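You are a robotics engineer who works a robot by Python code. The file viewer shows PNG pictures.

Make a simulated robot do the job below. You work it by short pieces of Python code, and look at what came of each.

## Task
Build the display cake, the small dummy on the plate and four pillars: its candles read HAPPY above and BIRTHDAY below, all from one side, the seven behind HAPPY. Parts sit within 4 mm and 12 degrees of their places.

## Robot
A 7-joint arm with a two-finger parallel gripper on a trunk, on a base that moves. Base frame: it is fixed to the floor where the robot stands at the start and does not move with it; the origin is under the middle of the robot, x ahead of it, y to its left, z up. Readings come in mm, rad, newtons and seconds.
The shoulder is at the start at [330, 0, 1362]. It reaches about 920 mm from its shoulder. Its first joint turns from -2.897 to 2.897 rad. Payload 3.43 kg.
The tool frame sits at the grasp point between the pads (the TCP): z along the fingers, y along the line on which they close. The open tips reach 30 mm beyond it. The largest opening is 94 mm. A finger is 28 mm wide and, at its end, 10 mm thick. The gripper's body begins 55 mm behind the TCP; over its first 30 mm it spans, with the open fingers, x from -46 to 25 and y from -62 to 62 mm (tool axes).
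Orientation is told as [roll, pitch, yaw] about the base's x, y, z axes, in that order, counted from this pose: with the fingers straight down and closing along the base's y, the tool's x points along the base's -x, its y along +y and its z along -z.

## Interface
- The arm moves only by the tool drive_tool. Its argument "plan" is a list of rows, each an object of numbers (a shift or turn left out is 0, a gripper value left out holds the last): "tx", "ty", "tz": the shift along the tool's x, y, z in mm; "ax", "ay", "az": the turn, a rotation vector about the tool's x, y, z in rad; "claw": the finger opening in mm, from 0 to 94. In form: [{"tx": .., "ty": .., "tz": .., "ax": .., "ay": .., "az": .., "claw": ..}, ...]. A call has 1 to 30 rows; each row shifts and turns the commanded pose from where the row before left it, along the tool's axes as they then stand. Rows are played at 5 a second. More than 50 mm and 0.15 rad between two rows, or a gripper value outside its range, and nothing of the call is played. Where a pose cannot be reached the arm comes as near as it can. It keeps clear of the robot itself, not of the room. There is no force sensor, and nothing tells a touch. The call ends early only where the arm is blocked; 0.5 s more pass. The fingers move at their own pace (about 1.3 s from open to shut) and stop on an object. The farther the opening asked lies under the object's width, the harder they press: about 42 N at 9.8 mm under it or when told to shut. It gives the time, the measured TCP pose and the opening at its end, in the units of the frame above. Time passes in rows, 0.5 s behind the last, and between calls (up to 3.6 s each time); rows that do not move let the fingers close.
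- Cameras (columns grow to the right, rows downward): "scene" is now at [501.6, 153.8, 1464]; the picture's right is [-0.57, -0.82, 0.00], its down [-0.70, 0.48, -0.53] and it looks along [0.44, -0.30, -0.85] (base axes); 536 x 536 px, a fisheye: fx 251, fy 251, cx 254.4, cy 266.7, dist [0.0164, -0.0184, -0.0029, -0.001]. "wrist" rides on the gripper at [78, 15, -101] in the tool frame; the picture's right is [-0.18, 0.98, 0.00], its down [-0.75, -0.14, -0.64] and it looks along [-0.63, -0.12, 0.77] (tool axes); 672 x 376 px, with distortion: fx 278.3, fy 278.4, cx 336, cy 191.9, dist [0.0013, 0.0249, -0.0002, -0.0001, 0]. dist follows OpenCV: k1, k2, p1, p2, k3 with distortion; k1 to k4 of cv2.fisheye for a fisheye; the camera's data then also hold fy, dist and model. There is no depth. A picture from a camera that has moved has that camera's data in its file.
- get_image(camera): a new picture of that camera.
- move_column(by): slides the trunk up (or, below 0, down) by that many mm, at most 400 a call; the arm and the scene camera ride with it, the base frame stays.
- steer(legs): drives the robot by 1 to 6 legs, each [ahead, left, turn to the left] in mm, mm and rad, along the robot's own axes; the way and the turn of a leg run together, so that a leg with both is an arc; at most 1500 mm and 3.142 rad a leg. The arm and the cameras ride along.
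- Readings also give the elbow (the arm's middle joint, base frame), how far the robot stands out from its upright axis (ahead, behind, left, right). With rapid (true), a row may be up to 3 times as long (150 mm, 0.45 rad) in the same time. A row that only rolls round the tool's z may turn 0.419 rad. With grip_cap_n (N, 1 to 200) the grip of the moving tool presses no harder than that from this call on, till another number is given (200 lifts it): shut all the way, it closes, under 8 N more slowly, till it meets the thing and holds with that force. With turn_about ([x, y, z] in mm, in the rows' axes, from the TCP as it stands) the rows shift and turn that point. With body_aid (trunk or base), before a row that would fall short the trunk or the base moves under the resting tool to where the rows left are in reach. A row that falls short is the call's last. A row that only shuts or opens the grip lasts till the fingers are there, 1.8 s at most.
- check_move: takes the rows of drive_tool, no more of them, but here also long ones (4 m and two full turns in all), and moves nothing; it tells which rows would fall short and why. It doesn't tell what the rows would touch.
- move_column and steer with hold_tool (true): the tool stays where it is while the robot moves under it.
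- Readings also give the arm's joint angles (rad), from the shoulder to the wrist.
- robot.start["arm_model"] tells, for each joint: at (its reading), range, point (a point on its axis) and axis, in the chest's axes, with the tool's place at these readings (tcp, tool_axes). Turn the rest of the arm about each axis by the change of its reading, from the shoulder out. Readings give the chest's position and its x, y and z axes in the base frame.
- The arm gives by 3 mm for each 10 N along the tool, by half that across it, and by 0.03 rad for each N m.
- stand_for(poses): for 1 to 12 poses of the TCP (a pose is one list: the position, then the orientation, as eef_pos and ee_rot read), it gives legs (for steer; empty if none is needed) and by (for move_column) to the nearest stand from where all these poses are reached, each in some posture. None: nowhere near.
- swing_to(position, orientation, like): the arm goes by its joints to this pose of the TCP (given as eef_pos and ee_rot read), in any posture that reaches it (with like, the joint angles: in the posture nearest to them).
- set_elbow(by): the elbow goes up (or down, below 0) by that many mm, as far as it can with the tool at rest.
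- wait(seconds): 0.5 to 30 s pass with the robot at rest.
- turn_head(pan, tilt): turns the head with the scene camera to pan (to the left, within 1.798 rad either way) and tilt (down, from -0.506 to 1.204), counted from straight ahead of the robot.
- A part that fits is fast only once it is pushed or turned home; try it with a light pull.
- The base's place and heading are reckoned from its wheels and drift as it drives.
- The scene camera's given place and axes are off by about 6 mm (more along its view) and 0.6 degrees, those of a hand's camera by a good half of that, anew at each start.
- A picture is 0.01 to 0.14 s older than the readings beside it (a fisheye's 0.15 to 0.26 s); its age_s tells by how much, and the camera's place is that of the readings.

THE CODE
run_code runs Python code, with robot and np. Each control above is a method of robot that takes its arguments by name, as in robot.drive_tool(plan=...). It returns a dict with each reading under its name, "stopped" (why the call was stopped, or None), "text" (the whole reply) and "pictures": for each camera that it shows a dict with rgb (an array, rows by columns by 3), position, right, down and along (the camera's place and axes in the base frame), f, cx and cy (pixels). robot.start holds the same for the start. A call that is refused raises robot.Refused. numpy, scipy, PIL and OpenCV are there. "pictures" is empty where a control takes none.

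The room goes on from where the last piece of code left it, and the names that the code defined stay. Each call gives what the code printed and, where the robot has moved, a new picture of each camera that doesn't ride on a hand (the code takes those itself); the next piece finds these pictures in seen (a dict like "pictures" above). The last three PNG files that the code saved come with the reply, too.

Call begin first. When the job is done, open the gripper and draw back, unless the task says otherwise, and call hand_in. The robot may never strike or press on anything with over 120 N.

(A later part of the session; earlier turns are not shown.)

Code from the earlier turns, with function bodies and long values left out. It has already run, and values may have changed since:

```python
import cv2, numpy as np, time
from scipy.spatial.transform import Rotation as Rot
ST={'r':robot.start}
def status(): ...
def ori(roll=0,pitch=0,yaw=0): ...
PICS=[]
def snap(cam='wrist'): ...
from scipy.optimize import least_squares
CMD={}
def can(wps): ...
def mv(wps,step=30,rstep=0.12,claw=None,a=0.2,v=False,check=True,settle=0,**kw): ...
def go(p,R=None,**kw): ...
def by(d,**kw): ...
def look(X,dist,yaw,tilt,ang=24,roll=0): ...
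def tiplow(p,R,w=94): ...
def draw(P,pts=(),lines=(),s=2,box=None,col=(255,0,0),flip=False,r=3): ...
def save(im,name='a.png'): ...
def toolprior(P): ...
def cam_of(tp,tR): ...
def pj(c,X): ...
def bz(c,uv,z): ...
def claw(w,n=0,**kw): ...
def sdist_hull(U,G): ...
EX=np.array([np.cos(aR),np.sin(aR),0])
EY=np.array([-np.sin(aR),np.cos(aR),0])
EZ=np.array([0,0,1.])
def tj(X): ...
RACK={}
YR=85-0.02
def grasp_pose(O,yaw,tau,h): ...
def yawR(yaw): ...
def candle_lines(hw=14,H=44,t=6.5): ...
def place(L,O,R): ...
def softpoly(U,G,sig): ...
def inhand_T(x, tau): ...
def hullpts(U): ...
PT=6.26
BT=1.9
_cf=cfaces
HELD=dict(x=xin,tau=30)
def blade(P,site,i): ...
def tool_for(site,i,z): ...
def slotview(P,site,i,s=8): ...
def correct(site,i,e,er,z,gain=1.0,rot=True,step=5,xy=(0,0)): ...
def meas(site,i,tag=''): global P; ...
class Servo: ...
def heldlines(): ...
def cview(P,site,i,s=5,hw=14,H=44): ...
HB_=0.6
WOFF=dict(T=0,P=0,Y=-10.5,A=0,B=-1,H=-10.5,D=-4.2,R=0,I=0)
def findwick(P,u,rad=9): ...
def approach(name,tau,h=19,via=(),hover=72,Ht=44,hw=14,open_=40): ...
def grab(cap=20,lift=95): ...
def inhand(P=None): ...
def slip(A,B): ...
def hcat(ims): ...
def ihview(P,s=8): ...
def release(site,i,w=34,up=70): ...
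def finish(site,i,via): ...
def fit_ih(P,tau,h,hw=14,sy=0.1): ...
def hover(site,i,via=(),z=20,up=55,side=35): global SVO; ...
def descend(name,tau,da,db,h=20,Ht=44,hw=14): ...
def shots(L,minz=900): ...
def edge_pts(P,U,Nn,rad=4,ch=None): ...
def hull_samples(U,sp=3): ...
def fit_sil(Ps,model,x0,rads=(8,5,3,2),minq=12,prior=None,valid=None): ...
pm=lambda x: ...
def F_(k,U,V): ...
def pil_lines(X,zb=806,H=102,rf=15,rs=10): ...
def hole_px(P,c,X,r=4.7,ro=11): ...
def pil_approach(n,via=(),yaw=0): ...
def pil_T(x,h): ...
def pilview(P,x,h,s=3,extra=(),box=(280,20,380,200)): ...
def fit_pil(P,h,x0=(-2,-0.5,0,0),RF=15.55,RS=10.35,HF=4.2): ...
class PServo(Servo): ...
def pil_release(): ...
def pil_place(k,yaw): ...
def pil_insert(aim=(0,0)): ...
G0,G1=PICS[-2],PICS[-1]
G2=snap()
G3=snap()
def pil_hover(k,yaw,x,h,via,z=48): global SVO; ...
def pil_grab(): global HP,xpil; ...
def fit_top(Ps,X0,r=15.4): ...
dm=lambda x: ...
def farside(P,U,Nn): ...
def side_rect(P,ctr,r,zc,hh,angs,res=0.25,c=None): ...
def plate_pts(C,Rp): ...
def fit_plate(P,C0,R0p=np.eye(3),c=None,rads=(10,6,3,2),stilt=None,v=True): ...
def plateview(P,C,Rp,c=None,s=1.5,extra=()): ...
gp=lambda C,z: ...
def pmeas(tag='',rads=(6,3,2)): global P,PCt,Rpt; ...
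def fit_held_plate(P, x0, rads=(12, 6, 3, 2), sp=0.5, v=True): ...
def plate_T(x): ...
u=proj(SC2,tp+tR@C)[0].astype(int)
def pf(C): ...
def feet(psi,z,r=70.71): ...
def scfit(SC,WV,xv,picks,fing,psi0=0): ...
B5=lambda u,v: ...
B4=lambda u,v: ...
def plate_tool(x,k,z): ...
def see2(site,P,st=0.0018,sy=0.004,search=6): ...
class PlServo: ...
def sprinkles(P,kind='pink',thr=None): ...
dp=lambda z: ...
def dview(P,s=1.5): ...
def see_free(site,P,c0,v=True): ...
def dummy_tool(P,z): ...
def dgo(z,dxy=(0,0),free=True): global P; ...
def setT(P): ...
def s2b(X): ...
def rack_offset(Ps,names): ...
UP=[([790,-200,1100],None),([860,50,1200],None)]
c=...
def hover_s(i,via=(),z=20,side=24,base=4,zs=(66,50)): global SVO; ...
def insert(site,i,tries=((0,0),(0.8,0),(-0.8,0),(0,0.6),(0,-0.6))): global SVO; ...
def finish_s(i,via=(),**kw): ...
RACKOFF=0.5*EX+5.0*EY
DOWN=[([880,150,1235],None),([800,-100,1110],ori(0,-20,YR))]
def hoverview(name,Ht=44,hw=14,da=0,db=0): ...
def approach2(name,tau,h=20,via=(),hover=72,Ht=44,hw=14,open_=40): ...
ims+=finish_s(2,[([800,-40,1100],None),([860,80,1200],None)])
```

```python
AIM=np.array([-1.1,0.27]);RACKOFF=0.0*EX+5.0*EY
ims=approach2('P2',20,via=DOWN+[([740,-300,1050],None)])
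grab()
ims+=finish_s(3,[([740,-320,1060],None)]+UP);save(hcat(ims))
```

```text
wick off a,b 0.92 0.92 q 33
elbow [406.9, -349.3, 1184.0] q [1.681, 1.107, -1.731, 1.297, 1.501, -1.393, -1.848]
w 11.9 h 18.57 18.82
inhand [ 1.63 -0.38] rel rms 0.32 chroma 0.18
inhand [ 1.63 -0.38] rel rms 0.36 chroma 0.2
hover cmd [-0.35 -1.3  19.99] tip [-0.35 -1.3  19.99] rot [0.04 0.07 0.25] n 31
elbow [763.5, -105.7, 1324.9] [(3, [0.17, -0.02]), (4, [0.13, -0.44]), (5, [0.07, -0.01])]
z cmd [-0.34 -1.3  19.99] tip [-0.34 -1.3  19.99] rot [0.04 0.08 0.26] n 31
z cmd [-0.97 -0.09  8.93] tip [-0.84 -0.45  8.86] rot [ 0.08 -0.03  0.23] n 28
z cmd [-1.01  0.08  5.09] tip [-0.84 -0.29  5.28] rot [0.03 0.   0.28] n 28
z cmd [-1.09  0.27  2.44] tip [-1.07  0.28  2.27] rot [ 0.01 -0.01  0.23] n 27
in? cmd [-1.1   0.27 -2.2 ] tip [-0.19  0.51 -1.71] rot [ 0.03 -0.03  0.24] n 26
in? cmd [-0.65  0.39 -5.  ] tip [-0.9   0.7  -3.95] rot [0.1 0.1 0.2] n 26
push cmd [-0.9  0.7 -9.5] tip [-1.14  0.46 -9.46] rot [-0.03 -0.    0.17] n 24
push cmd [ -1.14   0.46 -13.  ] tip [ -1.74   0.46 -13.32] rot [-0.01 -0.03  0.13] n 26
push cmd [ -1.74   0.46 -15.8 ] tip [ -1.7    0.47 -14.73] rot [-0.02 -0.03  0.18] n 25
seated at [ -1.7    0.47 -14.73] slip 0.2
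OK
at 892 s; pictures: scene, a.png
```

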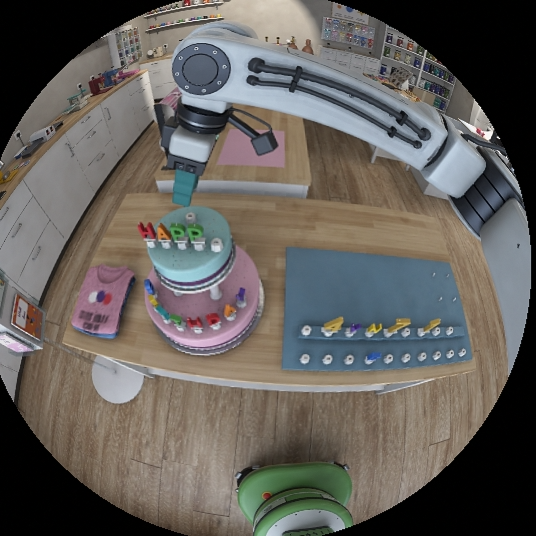

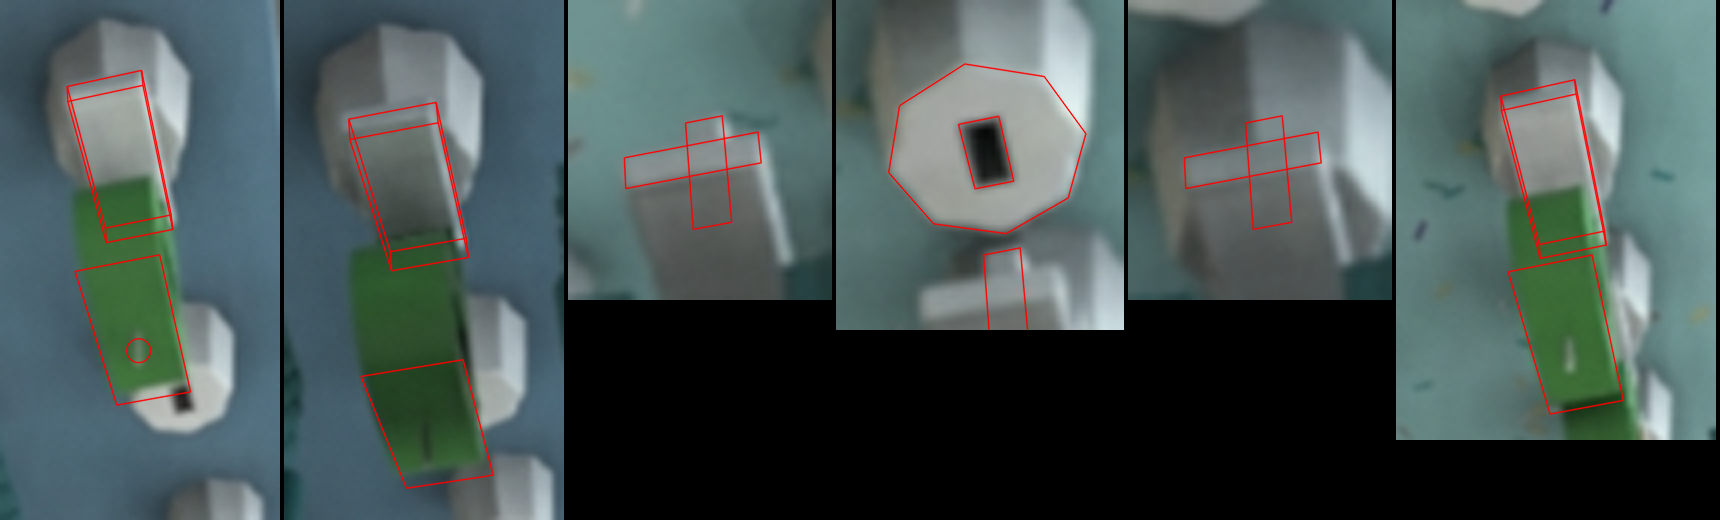

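```python
import inspect
print(status())
print(AIM,RACKOFF,WOFF)
```

```text
t 891.9 pos [896.1, 284.6, 1242.3] rot [0.0, -0.347, 1.483] w 33.6 q [0.323, 1.511, -1.339, 1.836, 1.566, -1.461, 0.026] elbow [767.7, -94.9, 1358.6] chest [404.6, -15.5, 1369.9] base [74.8, -12.0, 0.006]
None
[-1.1   0.27] [0.43751737 4.98082107 0.        ] {'T': 0, 'P': 0, 'Y': -10.5, 'A': 0, 'B': -1, 'H': -10.5, 'D': -4.2, 'R': 0, 'I': 0, '7': -17}
at 892 s; pictures: none, as the robot has not moved
```

```python
try:
    ims=approach2('Y2',20,h=20,via=DOWN)
    save(hcat(ims))
except AssertionError as e:
    print('assert',e)
```

```text
wick off a,b -2.17 0.76 q 31
elbow [470.5, -304.9, 1136.7] q [1.461, 0.953, -1.977, 2.012, 1.103, -1.285, -0.826]
at 899 s; pictures: scene, a.png
```

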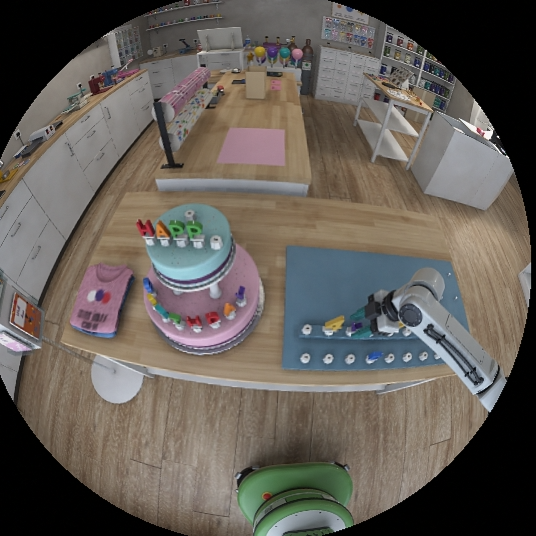

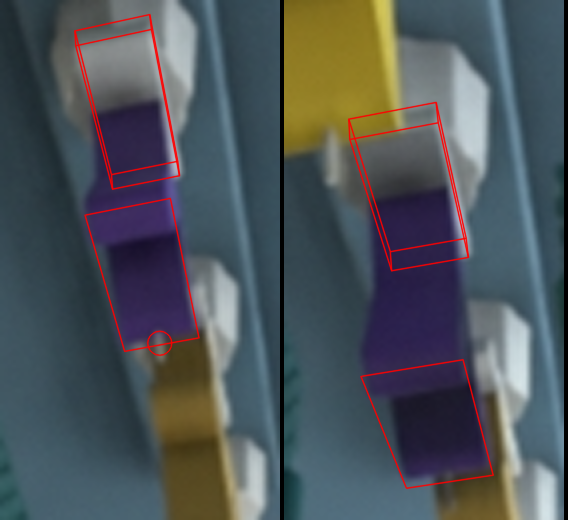

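```python
grab()
ims=finish_s(4,[([800,-60,1110],None),([860,80,1200],None)])
save(hcat(ims))
```

```text
w 11.6 h 20.18 19.95
inhand [-0.89 -0.38] rel rms 0.28 chroma 0.16
inhand [-0.86 -0.38] rel rms 0.31 chroma 0.18
hover cmd [-0.22 -1.76 20.73] tip [-0.22 -1.76 20.73] rot [0.01 0.01 0.04] n 24
elbow [749.5, -132.6, 1300.7] [(4, [0.2, -0.12])]
z cmd [-0.23 -1.74 20.74] tip [-0.23 -1.74 20.74] rot [0.01 0.   0.04] n 22
z cmd [-1.3   0.02  8.83] tip [-1.49 -0.23  8.66] rot [0.01 0.01 0.04] n 20
z cmd [-1.28  0.3   5.07] tip [-1.65  0.37  5.21] rot [-0.05 -0.08  0.09] n 20
z cmd [-0.89  0.15  2.61] tip [-0.24 -0.2   2.95] rot [0.03 0.05 0.1 ] n 21
in? cmd [-1.1   0.27 -2.2 ] tip [-0.5   0.35 -2.1 ] rot [-0.01  0.01  0.06] n 18
in? cmd [-0.8   0.31 -5.  ] tip [-1.14  0.74 -4.48] rot [ 0.03  0.25 -0.02] n 18
push cmd [-1.14  0.74 -9.5 ] tip [-1.17  0.43 -9.59] rot [-0.03 -0.02 -0.15] n 19
push cmd [ -1.17   0.43 -13.  ] tip [ -1.22   0.46 -13.36] rot [ 0.01  0.06 -0.22] n 20
push cmd [ -1.22   0.46 -15.8 ] tip [ -1.33   0.37 -16.33] rot [ 0.02  0.08 -0.17] n 19
push cmd [ -1.33   0.37 -17.2 ] tip [ -1.29   0.52 -16.29] rot [-0.03  0.15 -0.16] n 19
seated at [ -1.29   0.52 -16.29] slip -0.0
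OK
at 922 s; pictures: scene, a.png
```

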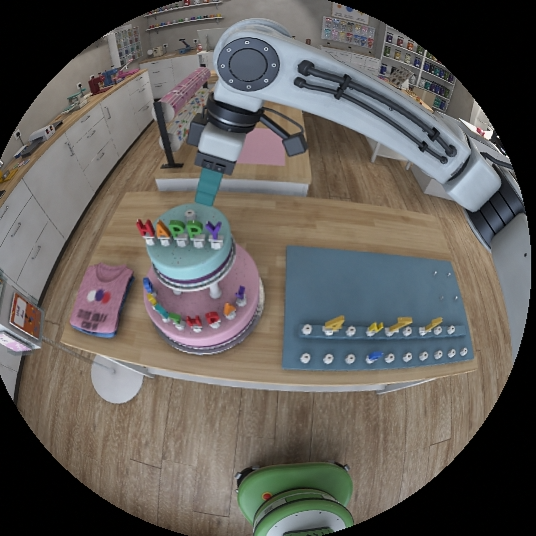

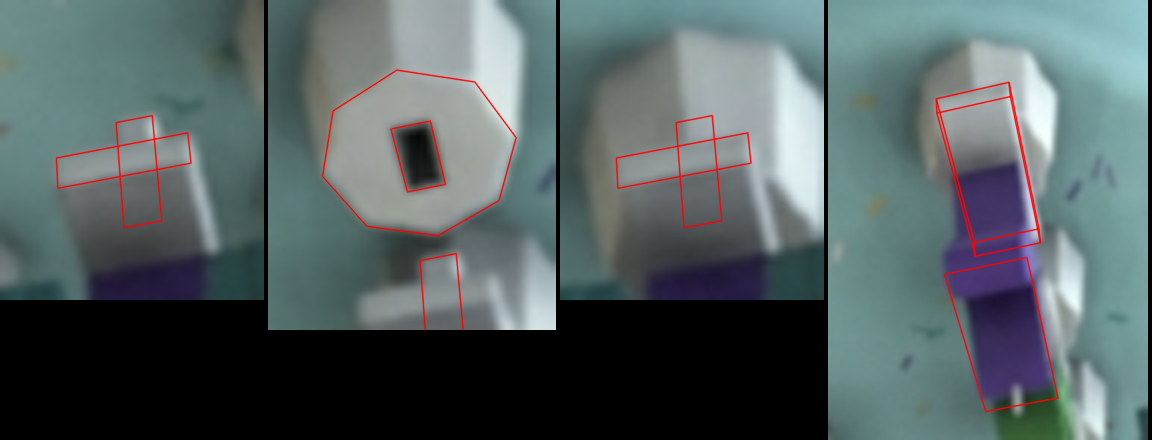

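```python
O7=RACK['7']+RACKOFF
p,R=look(O7+[0,0,15],225,YR-90,30,ang=20);print(p,tiplow(p,R))
wps=[([880,150,1235],None),([780,-60,1150],ori(0,-20,45)),(p+[0,0,90],R),(p,R)]
print(can(wps))
mv(wps,claw=90,settle=2,a=0.3)
P7=snap();c=cam_of(CMD['p'],CMD['R'])
u=pj(c,O7+40*EZ).astype(int);print(u)
save(hcat([draw(P7,s=1),draw(P7,lines=[pj(c,l) for l in place(candle_lines(22.5,85,6.2),O7,yawR(YR))],s=5,box=(u[0]-60,max(0,u[1]-80),u[0]+60,max(0,u[1]-80)+160))]))
```

```text
[ 724.81626092 -196.6096115   950.22547882] 917.2447167018247
(False, 'would fall short: row 8, 9 (row 8: joint 4, 6 at its end (1 is at the shoulder); short by 18.0 mm and 0.087 rad; another posture of the arm reaches the last pose; with body_aid the robot looks for a place from which the rows are in reach)')
Traceback (most recent call last):
  File "code127", line 5, in <module>
    mv(wps,claw=90,settle=2,a=0.3)
    ~~^^^^^^^^^^^^^^^^^^^^^^^^^^^^
  File "code12", line 22, in mv
    if not ok: raise Short(t)
               ^^^^^^^^^^^^^^
Short: would fall short: row 8, 9 (row 8: joint 4, 6 at its end (1 is at the shoulder); short by 18.0 mm and 0.087 rad; another posture of the arm reaches the last pose; with body_aid the robot looks for a place from which the rows are in reach)
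at 922 s; pictures: scene
```

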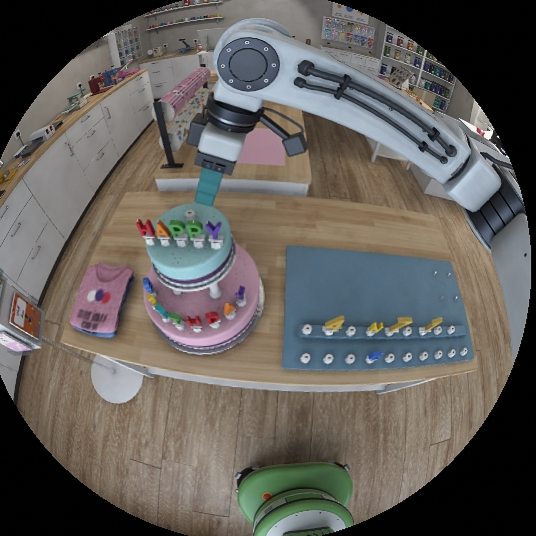

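```python
wps=list(DOWN)+[([770,-190,1040],ori(0,-20,YR)),(p+[0,0,70],R),(p,R)]
print(can(wps))
mv(wps,claw=90,settle=2,a=0.3)
P7=snap();c=cam_of(CMD['p'],CMD['R'])
u=pj(c,O7+40*EZ).astype(int);print(u)
save(hcat([draw(P7,s=1),draw(P7,lines=[pj(c,l) for l in place(candle_lines(22.5,85,6.2),O7,yawR(YR))],s=5,box=(u[0]-60,max(0,u[1]-80),u[0]+60,max(0,u[1]-80)+160))]))
```

```text
(True, 'every row is in reach')
[330 116]
at 930 s; pictures: scene, a.png
```

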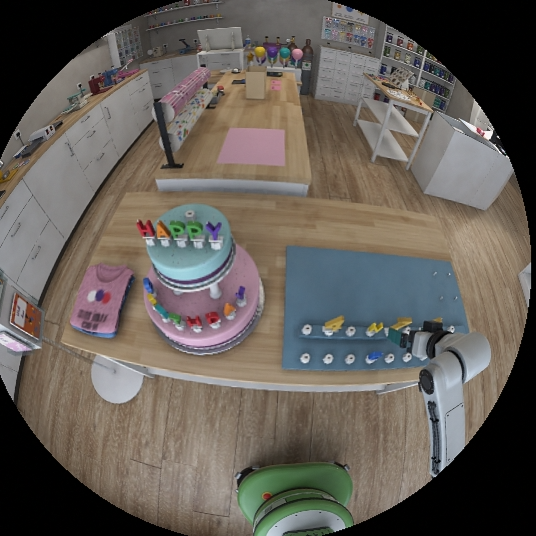

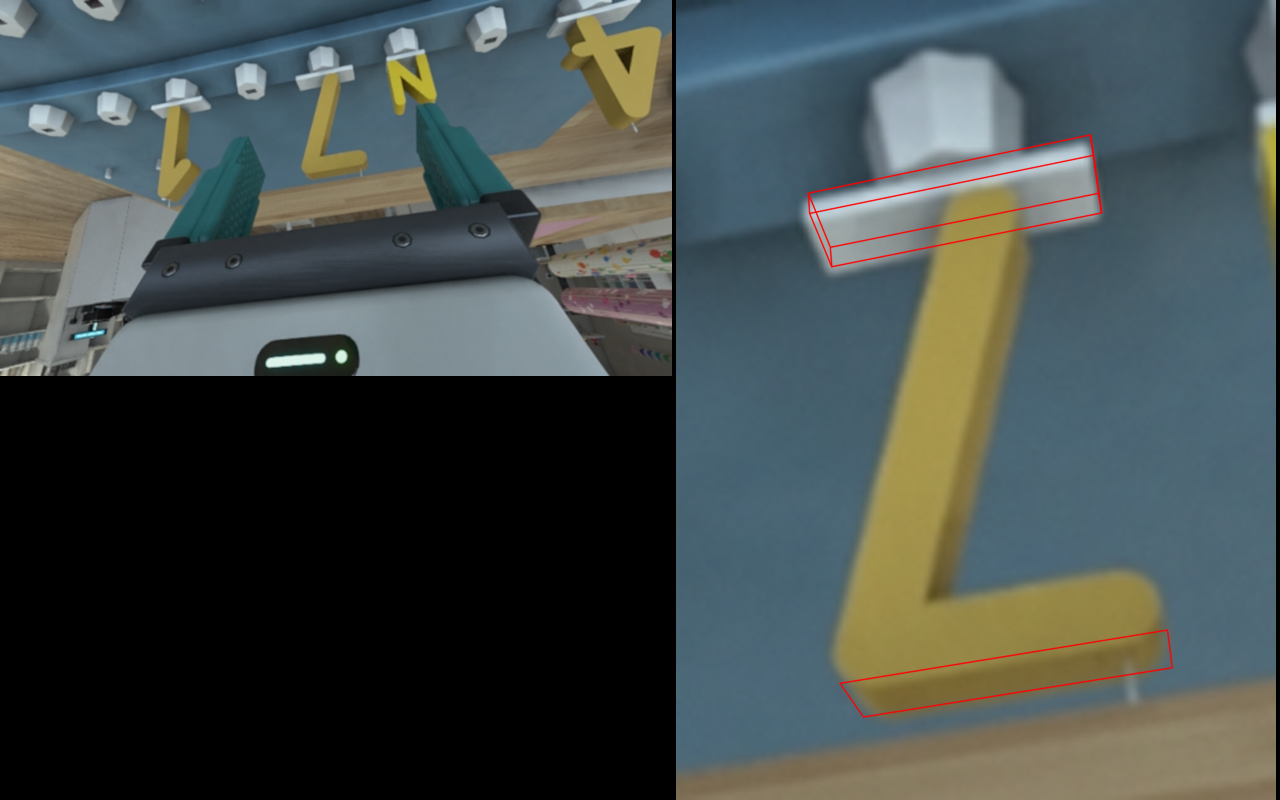

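```python
from scipy.ndimage import map_coordinates
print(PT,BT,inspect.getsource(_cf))
c=cam_of(CMD['p'],CMD['R'])
lin=((P7['rgb']/255.)**2.2).mean(2)
def prof(O,t,z,rng):
    s=np.arange(-rng,rng,0.1);Rr=yawR(YR);X=O+np.outer(s,Rr[:,0])+t*Rr[:,1]+z*EZ;U=pj(c,X)
    return s,map_coordinates(lin,[U[:,1],U[:,0]],order=1)
Rr=yawR(YR);print(Rr)
def edges(s,I,h0):
    out=[]
    for sg in (-1,1):
        m=(abs(s-sg*h0)<4.5);a=s[m];b=I[m]
        if sg>0:a=a[::-1];b=b[::-1]
        lo=b[:8].mean();hi=b[-8:].mean();fr=(b-lo)/(hi-lo)
        out.append(a[-1]+sg*fr.sum()*0.1)
    return out
for nm,h0 in (('7',22.5),('N',14),('1',22.5),('4',22.5)):
    for t,z in ((6,2.5),(6,1.8),(6,3.2),(3,3),(0,3),(-3,3)):
        s,I=prof(RACK[nm]+RACKOFF,t*np.sign(-Rr[0,1]),z,32);e=edges(s,I,h0);print(nm,t,z,np.round(e,2),'hw',round((e[1]-e[0])/2,2),'ctr',round((e[1]+e[0])/2,2))
ims=[]
for nm,h0 in (('7',22.5),('N',14)):
    u=pj(c,RACK[nm]+RACKOFF).astype(int);ims.append(draw(P7,s=10,box=(u[0]-36,u[1]-25,u[0]+36,u[1]+25)))
save(hcat(ims))
```

```text
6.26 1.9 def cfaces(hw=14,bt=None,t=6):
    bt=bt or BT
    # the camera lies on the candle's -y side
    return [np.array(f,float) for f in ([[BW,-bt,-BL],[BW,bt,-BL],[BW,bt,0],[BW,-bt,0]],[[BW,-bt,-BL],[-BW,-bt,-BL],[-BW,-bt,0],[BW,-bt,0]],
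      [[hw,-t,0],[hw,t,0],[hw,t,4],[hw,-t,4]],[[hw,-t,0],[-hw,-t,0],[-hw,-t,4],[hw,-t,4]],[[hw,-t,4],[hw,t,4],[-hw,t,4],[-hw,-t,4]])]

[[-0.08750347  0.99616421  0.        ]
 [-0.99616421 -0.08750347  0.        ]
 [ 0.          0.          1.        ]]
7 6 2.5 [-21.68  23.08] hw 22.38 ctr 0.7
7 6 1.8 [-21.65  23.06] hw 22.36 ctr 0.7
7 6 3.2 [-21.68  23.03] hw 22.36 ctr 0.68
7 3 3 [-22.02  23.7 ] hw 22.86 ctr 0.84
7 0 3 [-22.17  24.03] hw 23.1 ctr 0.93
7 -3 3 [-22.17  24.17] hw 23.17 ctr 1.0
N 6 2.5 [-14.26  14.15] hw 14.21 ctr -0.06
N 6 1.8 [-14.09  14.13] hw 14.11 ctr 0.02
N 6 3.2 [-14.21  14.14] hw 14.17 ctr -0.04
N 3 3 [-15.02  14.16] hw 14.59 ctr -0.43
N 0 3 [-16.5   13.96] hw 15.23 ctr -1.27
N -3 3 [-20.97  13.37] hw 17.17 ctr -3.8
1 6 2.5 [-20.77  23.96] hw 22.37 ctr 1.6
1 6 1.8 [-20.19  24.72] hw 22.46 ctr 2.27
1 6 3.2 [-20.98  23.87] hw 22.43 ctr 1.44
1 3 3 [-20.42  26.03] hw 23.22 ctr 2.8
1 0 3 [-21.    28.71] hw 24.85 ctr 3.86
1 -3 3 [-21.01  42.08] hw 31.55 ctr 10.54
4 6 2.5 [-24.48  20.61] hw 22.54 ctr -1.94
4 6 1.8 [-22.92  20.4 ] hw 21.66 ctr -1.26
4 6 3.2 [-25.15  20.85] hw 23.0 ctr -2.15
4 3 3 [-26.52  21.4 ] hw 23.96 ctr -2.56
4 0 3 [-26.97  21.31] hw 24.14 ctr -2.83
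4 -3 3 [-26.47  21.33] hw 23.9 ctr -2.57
at 930 s; pictures: a.png
```

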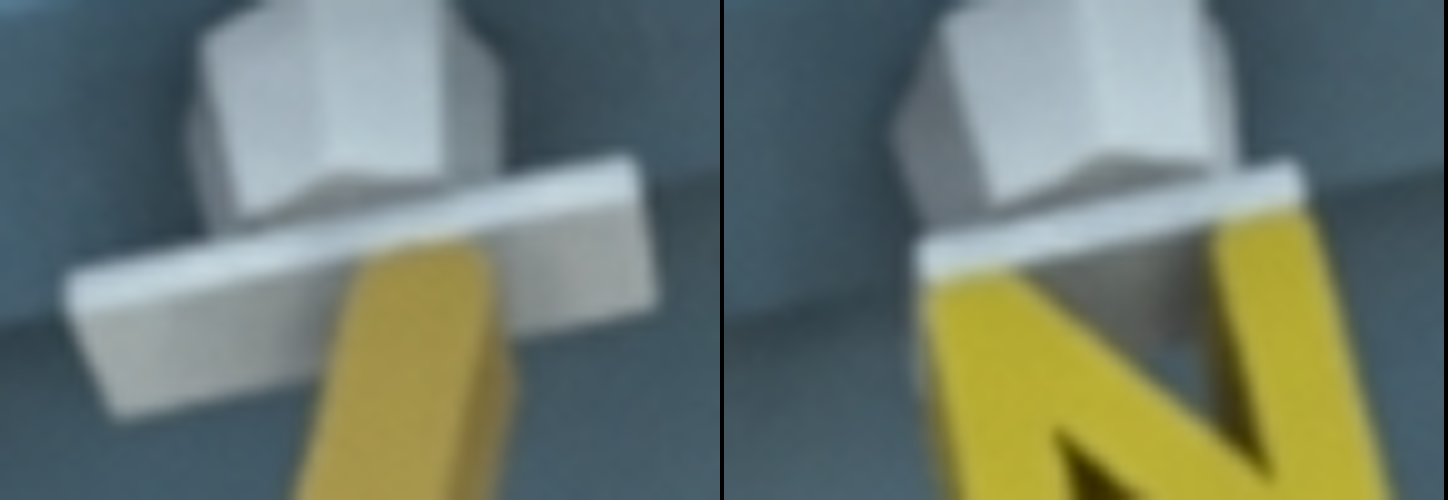

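```python
def footfit(P,c,O,h0,inner):
    im=(P['rgb']/255.)**2.2*400;Rr=yawR(YR);t=6.0
    def faces(x):
        hw=x[3];L=[[[-hw,-t,0],[hw,-t,0],[hw,-t,4],[-hw,-t,4]],[[-hw,-t,4],[hw,-t,4],[hw,t,4],[-hw,t,4]],[[hw,-t,0],[hw,t,0],[hw,t,4],[hw,-t,4]],[[-hw,-t,0],[-hw,t,0],[-hw,t,4],[-hw,-t,4]]]
        Rq=Rr@Rot.from_euler('z',x[2],degrees=True).as_matrix()
        return [pj(c,np.array(f,float)@Rq.T+O+Rr@[x[0],x[1],0]+0.6*EZ) for f in L]
    x=np.array([0.7,0,0,h0])
    for it in range(3):
        F=faces(x);A=np.vstack(F);lo=np.floor(A.min(0)-5).astype(int);hi=np.ceil(A.max(0)+5).astype(int)
        yy,xx=np.mgrid[lo[1]:hi[1],lo[0]:hi[0]];G=np.stack([xx,yy],-1).reshape(-1,2);G=G[sdist_hull(A,G)<3]
        s=(bz(c,G,O[2]+3)-O)@Rr[:,0]-x[0];I=im[G[:,1],G[:,0]];ok=(abs(s)>inner)&(I[:,0]<1.25*I[:,2]+5);G=G[ok];I=I[ok];s=s[ok]
        def res(x):
            F=faces(x);m=softpoly(hullpts(np.vstack(F)),G,0.77);out=[]
            for sd in (s<0,s>0):
                A=np.c_[1-m,softpoly(F[0],G,0.77),softpoly(F[1],G,0.77),m][sd];k=np.linalg.solve(A.T@A+1e-2*np.eye(4),A.T@I[sd]);out.append((A@k-I[sd]).ravel())
            return np.concatenate(out)/8
        r=least_squares(res,x,loss='soft_l1');x=r.x
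    return x,np.sqrt(np.mean(r.fun**2)),F
ims=[]
for nm,h0 in (('7',22.5),('1',22.5),('4',22.5)):
    x,r,F=footfit(P7,c,RACK[nm]+RACKOFF,h0,15);print(nm,x.round(2),round(r,2))
    u=pj(c,RACK[nm]+RACKOFF).astype(int);ims.append(draw(P7,lines=[np.vstack([f,f[:1]]) for f in F[:2]],s=6,box=(u[0]-50,max(0,u[1]-25),u[0]+50,u[1]+30)))
save(hcat(ims))
```

```text
7 [ 0.88  0.93  0.37 22.48] 0.77
1 [ 2.96  1.61  0.3  22.49] 1.85
4 [-1.75 -0.23 -0.24 22.22] 2.91
at 930 s; pictures: a.png
```

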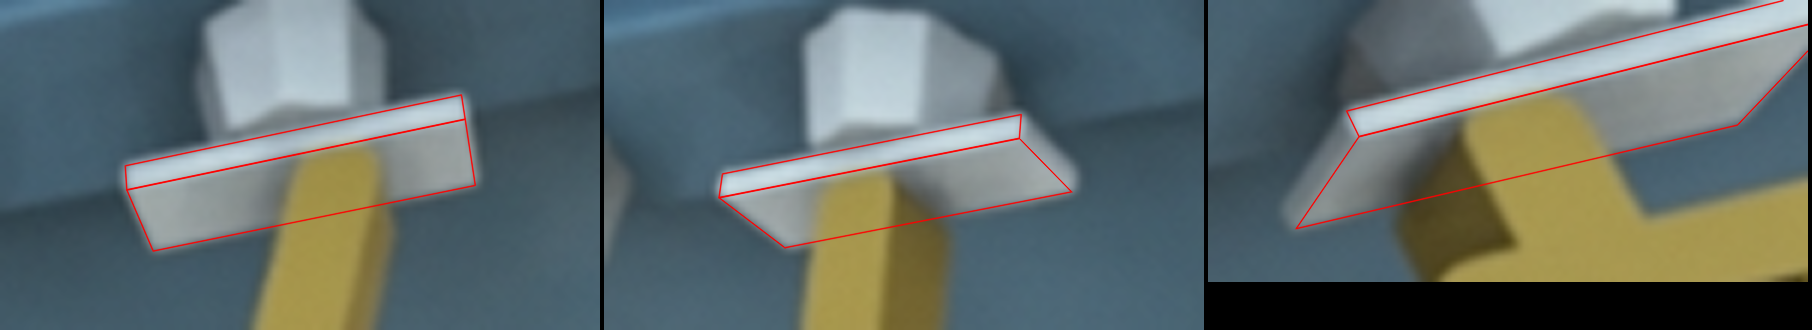

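```python
HW7=22.2
try:
    ims=approach2('7',20,h=35,via=[(CMD['p']+[0,0,80],None),([770,-200,1050],ori(0,-20,YR))],Ht=84,hw=HW7)
    save(hcat(ims+[draw(PICS[-1],s=1)]))
except AssertionError as e:
    print('assert',e)
```

```text
wick off a,b -1.0 6.15 q 31
[335.51653021 130.31857788]
assert wick not found
at 936 s; pictures: scene, a.png
```

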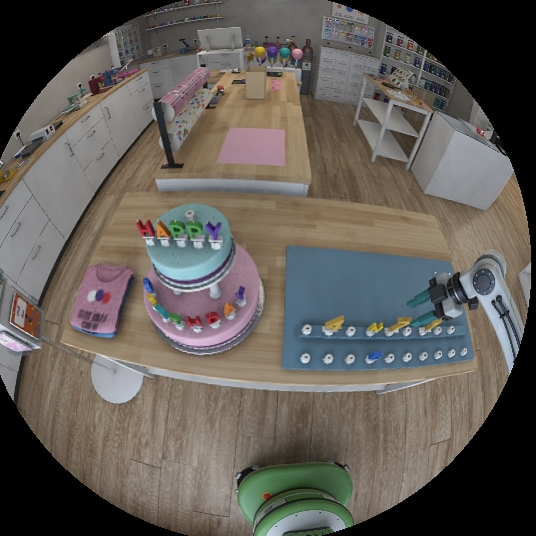

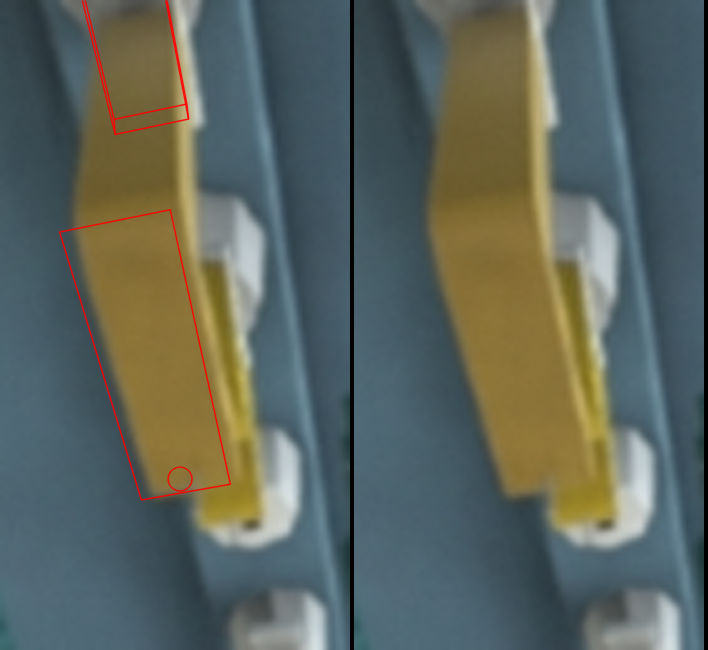

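```python
ims=descend('7',20,-1.3,0,h=35,Ht=84,hw=HW7);P=PICS[-1]
save(hcat(ims+[draw(P,s=4,box=(290,40,390,200)),draw(P,s=1)]))
```

```text
at 937 s; pictures: scene, a.png
```

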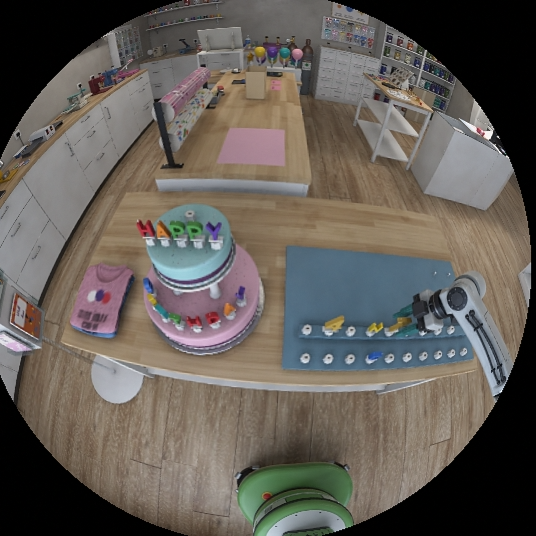

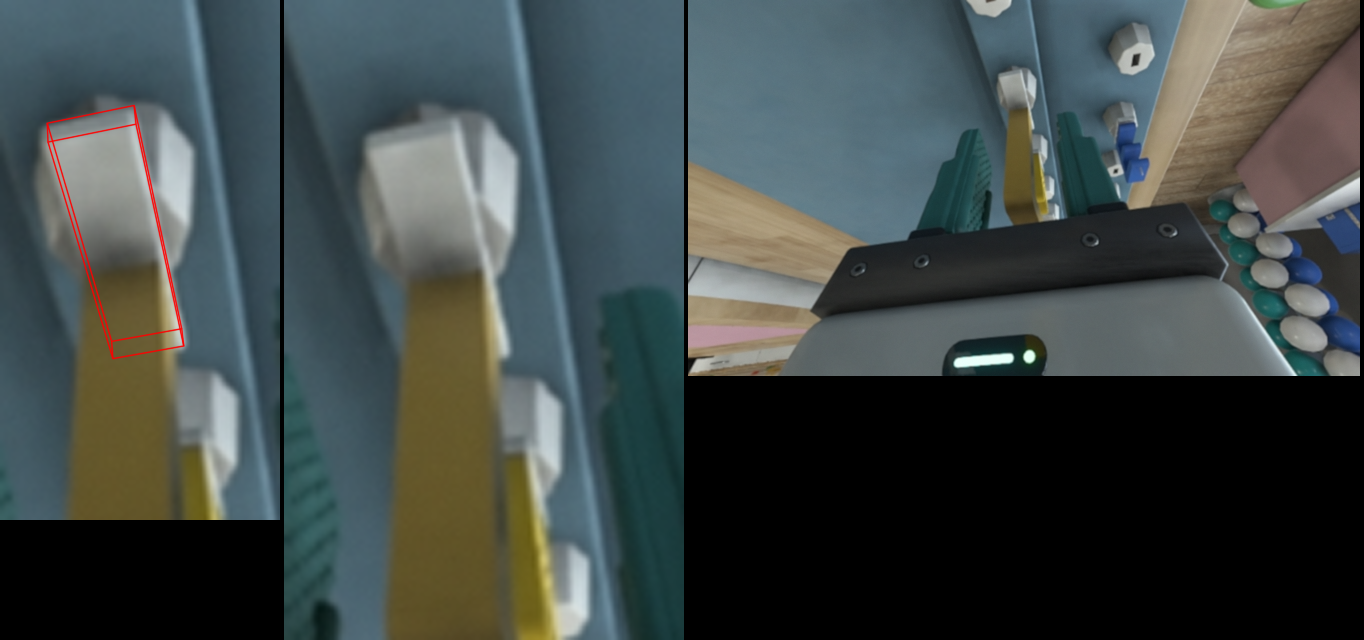

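```python
def grab7(cap=20):
    z=[toolprior(PICS[-1])[0][2]];w=claw(0,2,grip_cap_n=cap);P=snap();z.append(toolprior(P)[0][2])
    assert 10.8<w<12.6,w
    hr=np.mean(z)-30*np.cos(np.radians(HELD['tau']))-(RACK[HELD['name']][2]+0.9);HELD['hest']=0.7*hr+0.3*(HELD['h']-HB_);print('w',w,'h',round(hr,2),round(HELD['hest'],2))
    return P
G0=grab7()
by([0,0,20],step=4,a=0,check=False);by([0,0,25],step=12,a=0,settle=1);G1=snap()
by([0,0,50],step=25,a=0.2);by([45,0,0],step=25,a=0.2,settle=1);G2=snap();by([10,10,10],step=25,a=0.2,settle=1);G3=snap()
fits=[fit_ih(q,20,HELD['hest'],HW7) for q in (G2,G3)]
HELD['x']=np.mean([f[0] for f in fits],0);print(HELD)
save(hcat([ihview(G0,8),ihview(G2,8),draw(G2,s=8,box=(305,55,349,105)),draw(G1,s=5,box=(290,30,370,130))]))
```

```text
Traceback (most recent call last):
  File "code133", line 6, in <module>
    G0=grab7()
  File "code133", line 3, in grab7
    assert 10.8<w<12.6,w
           ^^^^^^^^^^^
AssertionError: 14.9
at 940 s; pictures: scene
```

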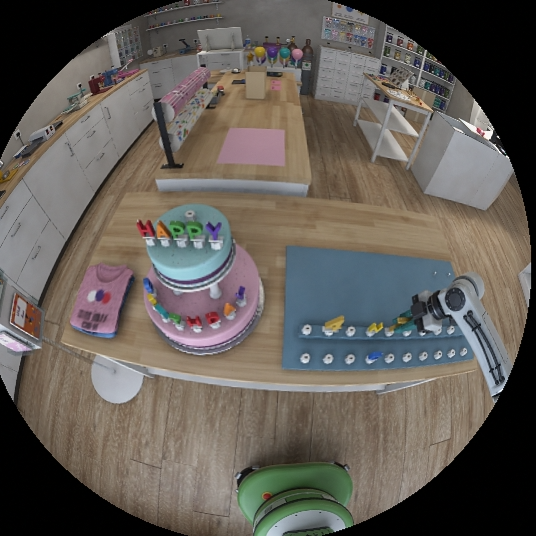

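```python
G0=snap();print(status())
Oi,Ri=inhand_T([0,-0.4,35-HB_,0],20);L=[tj(l@Ri.T+Oi) for l in candle_lines(HW7,84,7.5)]
save(hcat([draw(G0,lines=L,s=5,box=(290,50,380,220)),draw(G0,s=5,box=(290,50,380,220)),draw(PICS[-3],s=5,box=(290,50,380,220))]))
```

```text
t 939.6 pos [776.1, -214.7, 902.1] rot [0.0, -0.349, 1.482] w 14.9 q [1.606, 0.977, -1.834, 1.881, 1.246, -1.386, -1.147] elbow [429.9, -319.4, 1148.2] chest [404.6, -16.1, 1362.6] base [74.8, -12.0, 0.006]
None
at 940 s; pictures: a.png
```

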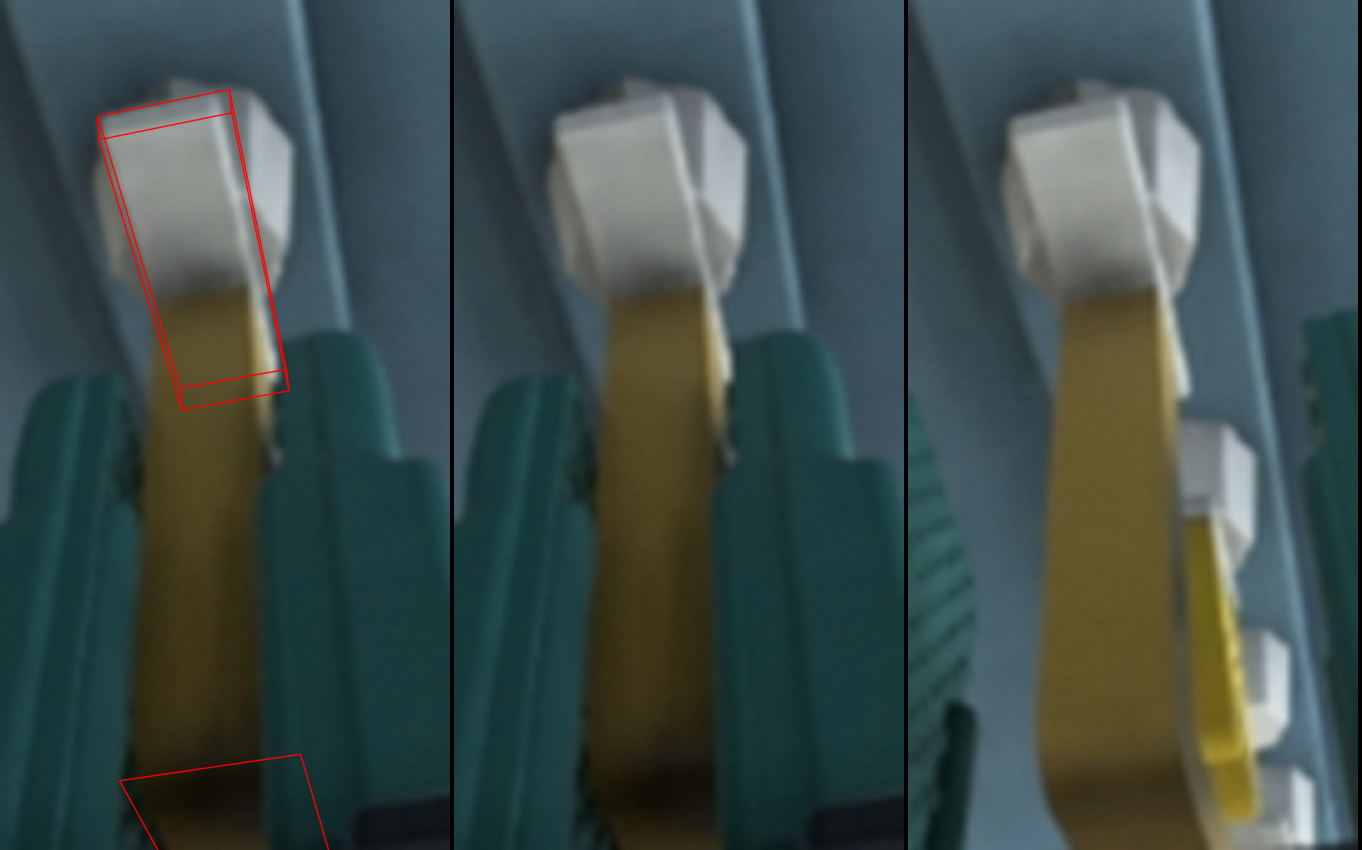

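```python
print(ST['r']['text'])
r=robot.wait(seconds=1.0);print(r['text'])
G0b=snap()
save(hcat([draw(G0,s=6,box=(290,100,390,230)),draw(G0b,s=6,box=(290,100,390,230))]))
```

```text
time_s: 939.6
eef_pos: [776.1, -214.7, 902.1]
ee_rot: [0.0, -0.349, 1.482]
width: 14.9
joint angles: [1.606, 0.977, -1.834, 1.881, 1.246, -1.386, -1.147]
elbow: [429.9, -319.4, 1148.2]
joints allow a turn about the tool's z of: [4.538, -1.92]
trunk travel left (down, up): [-558.0, 52.0]
robot x, y, heading: [74.8, -12.0, 0.006]
stands out: [749.0, 450.0, 309.0, 385.0]
chest position: [404.6, -16.1, 1362.6]
chest axes: [[1.0, 0.003, -0.0002], [-0.003, 1.0, 0.0001], [0.0002, -0.0001, 1.0]]
head pan, tilt: [0.002, 1.0]
time_s: 940.6
eef_pos: [776.1, -214.7, 902.1]
ee_rot: [0.0, -0.349, 1.482]
width: 14.9
joint angles: [1.606, 0.977, -1.834, 1.881, 1.246, -1.386, -1.147]
elbow: [429.9, -319.4, 1148.2]
trunk travel left (down, up): [-558.0, 52.0]
robot x, y, heading: [74.8, -12.0, 0.006]
stands out: [749.0, 450.0, 309.0, 385.0]
chest position: [404.5, -16.1, 1362.6]
chest axes: [[1.0, 0.003, -0.0002], [-0.003, 1.0, 0.0001], [0.0002, -0.0001, 1.0]]
head pan, tilt: [0.002, 1.0]
at 941 s; pictures: scene, a.png
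```

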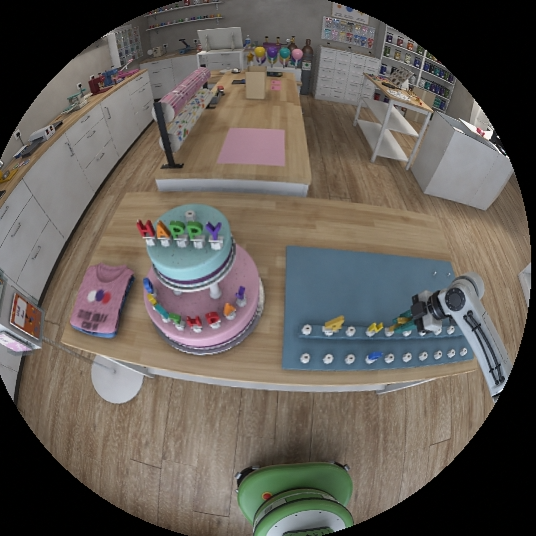

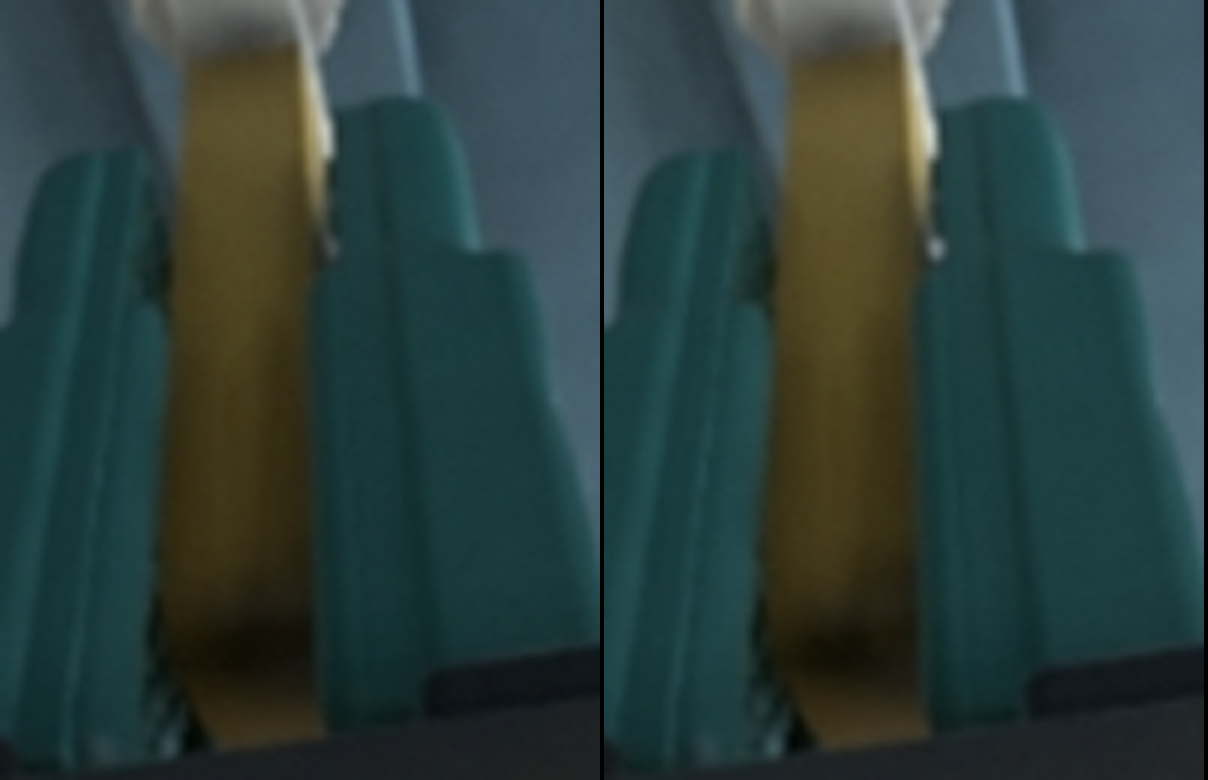

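```python
Q=dict(P7);Q['rgb']=np.clip((P7['rgb']/255.)**0.6*255,0,255).astype(np.uint8)
def fl(y): return [tj(np.array([[-14,y,z],[14,y,z]],float)) for z in (30,10,0,-10,-30)]
Q2=dict(G0b);Q2['rgb']=np.clip((G0b['rgb']/255.)**0.55*255,0,255).astype(np.uint8)
save(hcat([draw(Q,s=6,box=(195,125,280,250)),draw(Q,lines=fl(-45),s=6,box=(195,125,280,250)),draw(Q2,lines=fl(-7.45)+fl(7.45),s=6,box=(290,100,390,230))]))
```

```text
at 941 s; pictures: a.png
```

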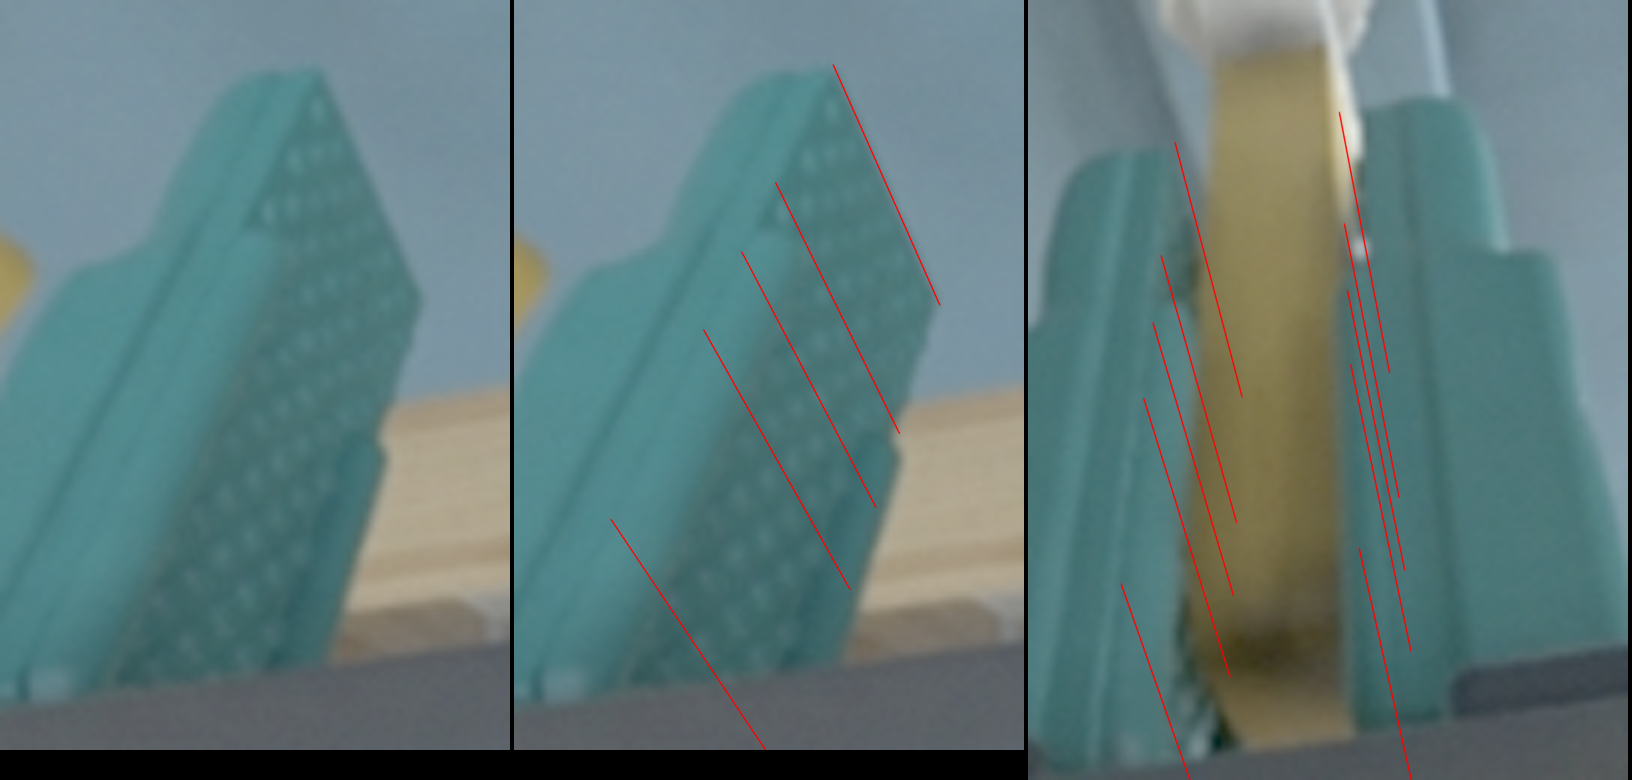

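```python
claw(36,1)
Rr=yawR(YR);X0=7.0;H7=61
O=RACK['7']+RACKOFF+(-1.3+0.4)*EX+X0*Rr[:,0]
p,R=grasp_pose(O,YR,20,H7);print(p,CMD['p']);go(p,R,step=10,a=0,settle=2);P=snap()
HELD.update(tau=20,h=H7,hw=HW7,x=None,name='7',Ht=84)
Oi,Ri=inhand_T([-X0,-0.4,H7-HB_,0],20);L=[tj(l@Ri.T+Oi) for l in candle_lines(HW7,84,6.2)]
save(hcat([draw(P,lines=L,s=5,box=(290,30,380,190)),draw(P,s=5,box=(290,30,380,190))]))
```

```text
[ 775.58083592 -222.78116337  927.19077862] [ 776.19336024 -215.80801387  901.19077862]
at 943 s; pictures: scene, a.png
```

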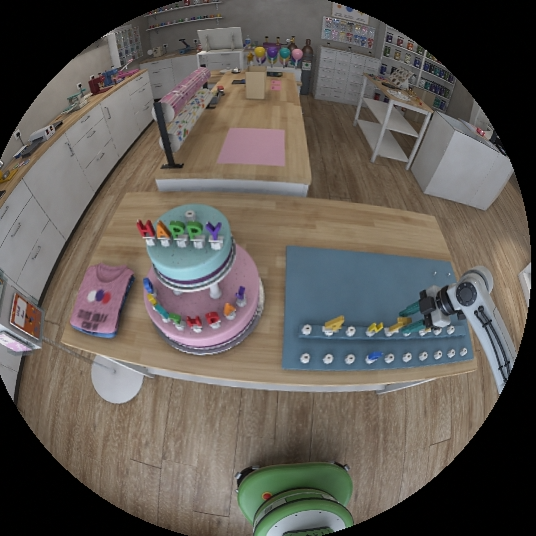

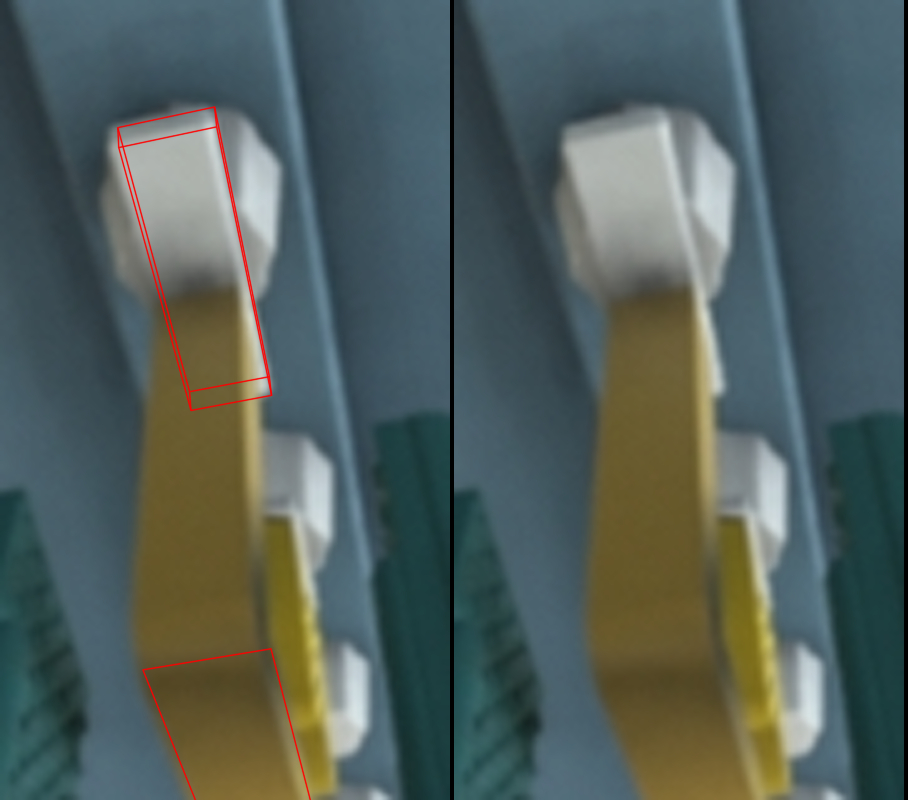

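```python
G0=grab7()
by([0,0,20],step=4,a=0,check=False);by([0,0,25],step=12,a=0,settle=2);G1=snap();by([0,0,10],step=12,a=0,settle=2);G1b=snap()
by([0,0,45],step=25,a=0.2);by([45,0,0],step=25,a=0.2,settle=2);G2=snap();by([10,10,10],step=25,a=0.2,settle=2);G3=snap()
HELD['x']=np.array([-X0,-0.4,HELD['hest'],0]);print(HELD,ST['r']['width'])
save(hcat([ihview(G0,8),ihview(G2,8),draw(G2,s=8,box=(303,35,347,85)),draw(G1,s=5,box=(290,10,370,110))]))
```

```text
w 11.7 h 61.46 61.14
{'x': array([-7.        , -0.4       , 61.13916159,  0.        ]), 'tau': 20, 'h': 61, 'hw': 22.2, 'name': '7', 'Ht': 84, 'hest': np.float64(61.13916158960059)} 11.7
at 951 s; pictures: scene, a.png
```

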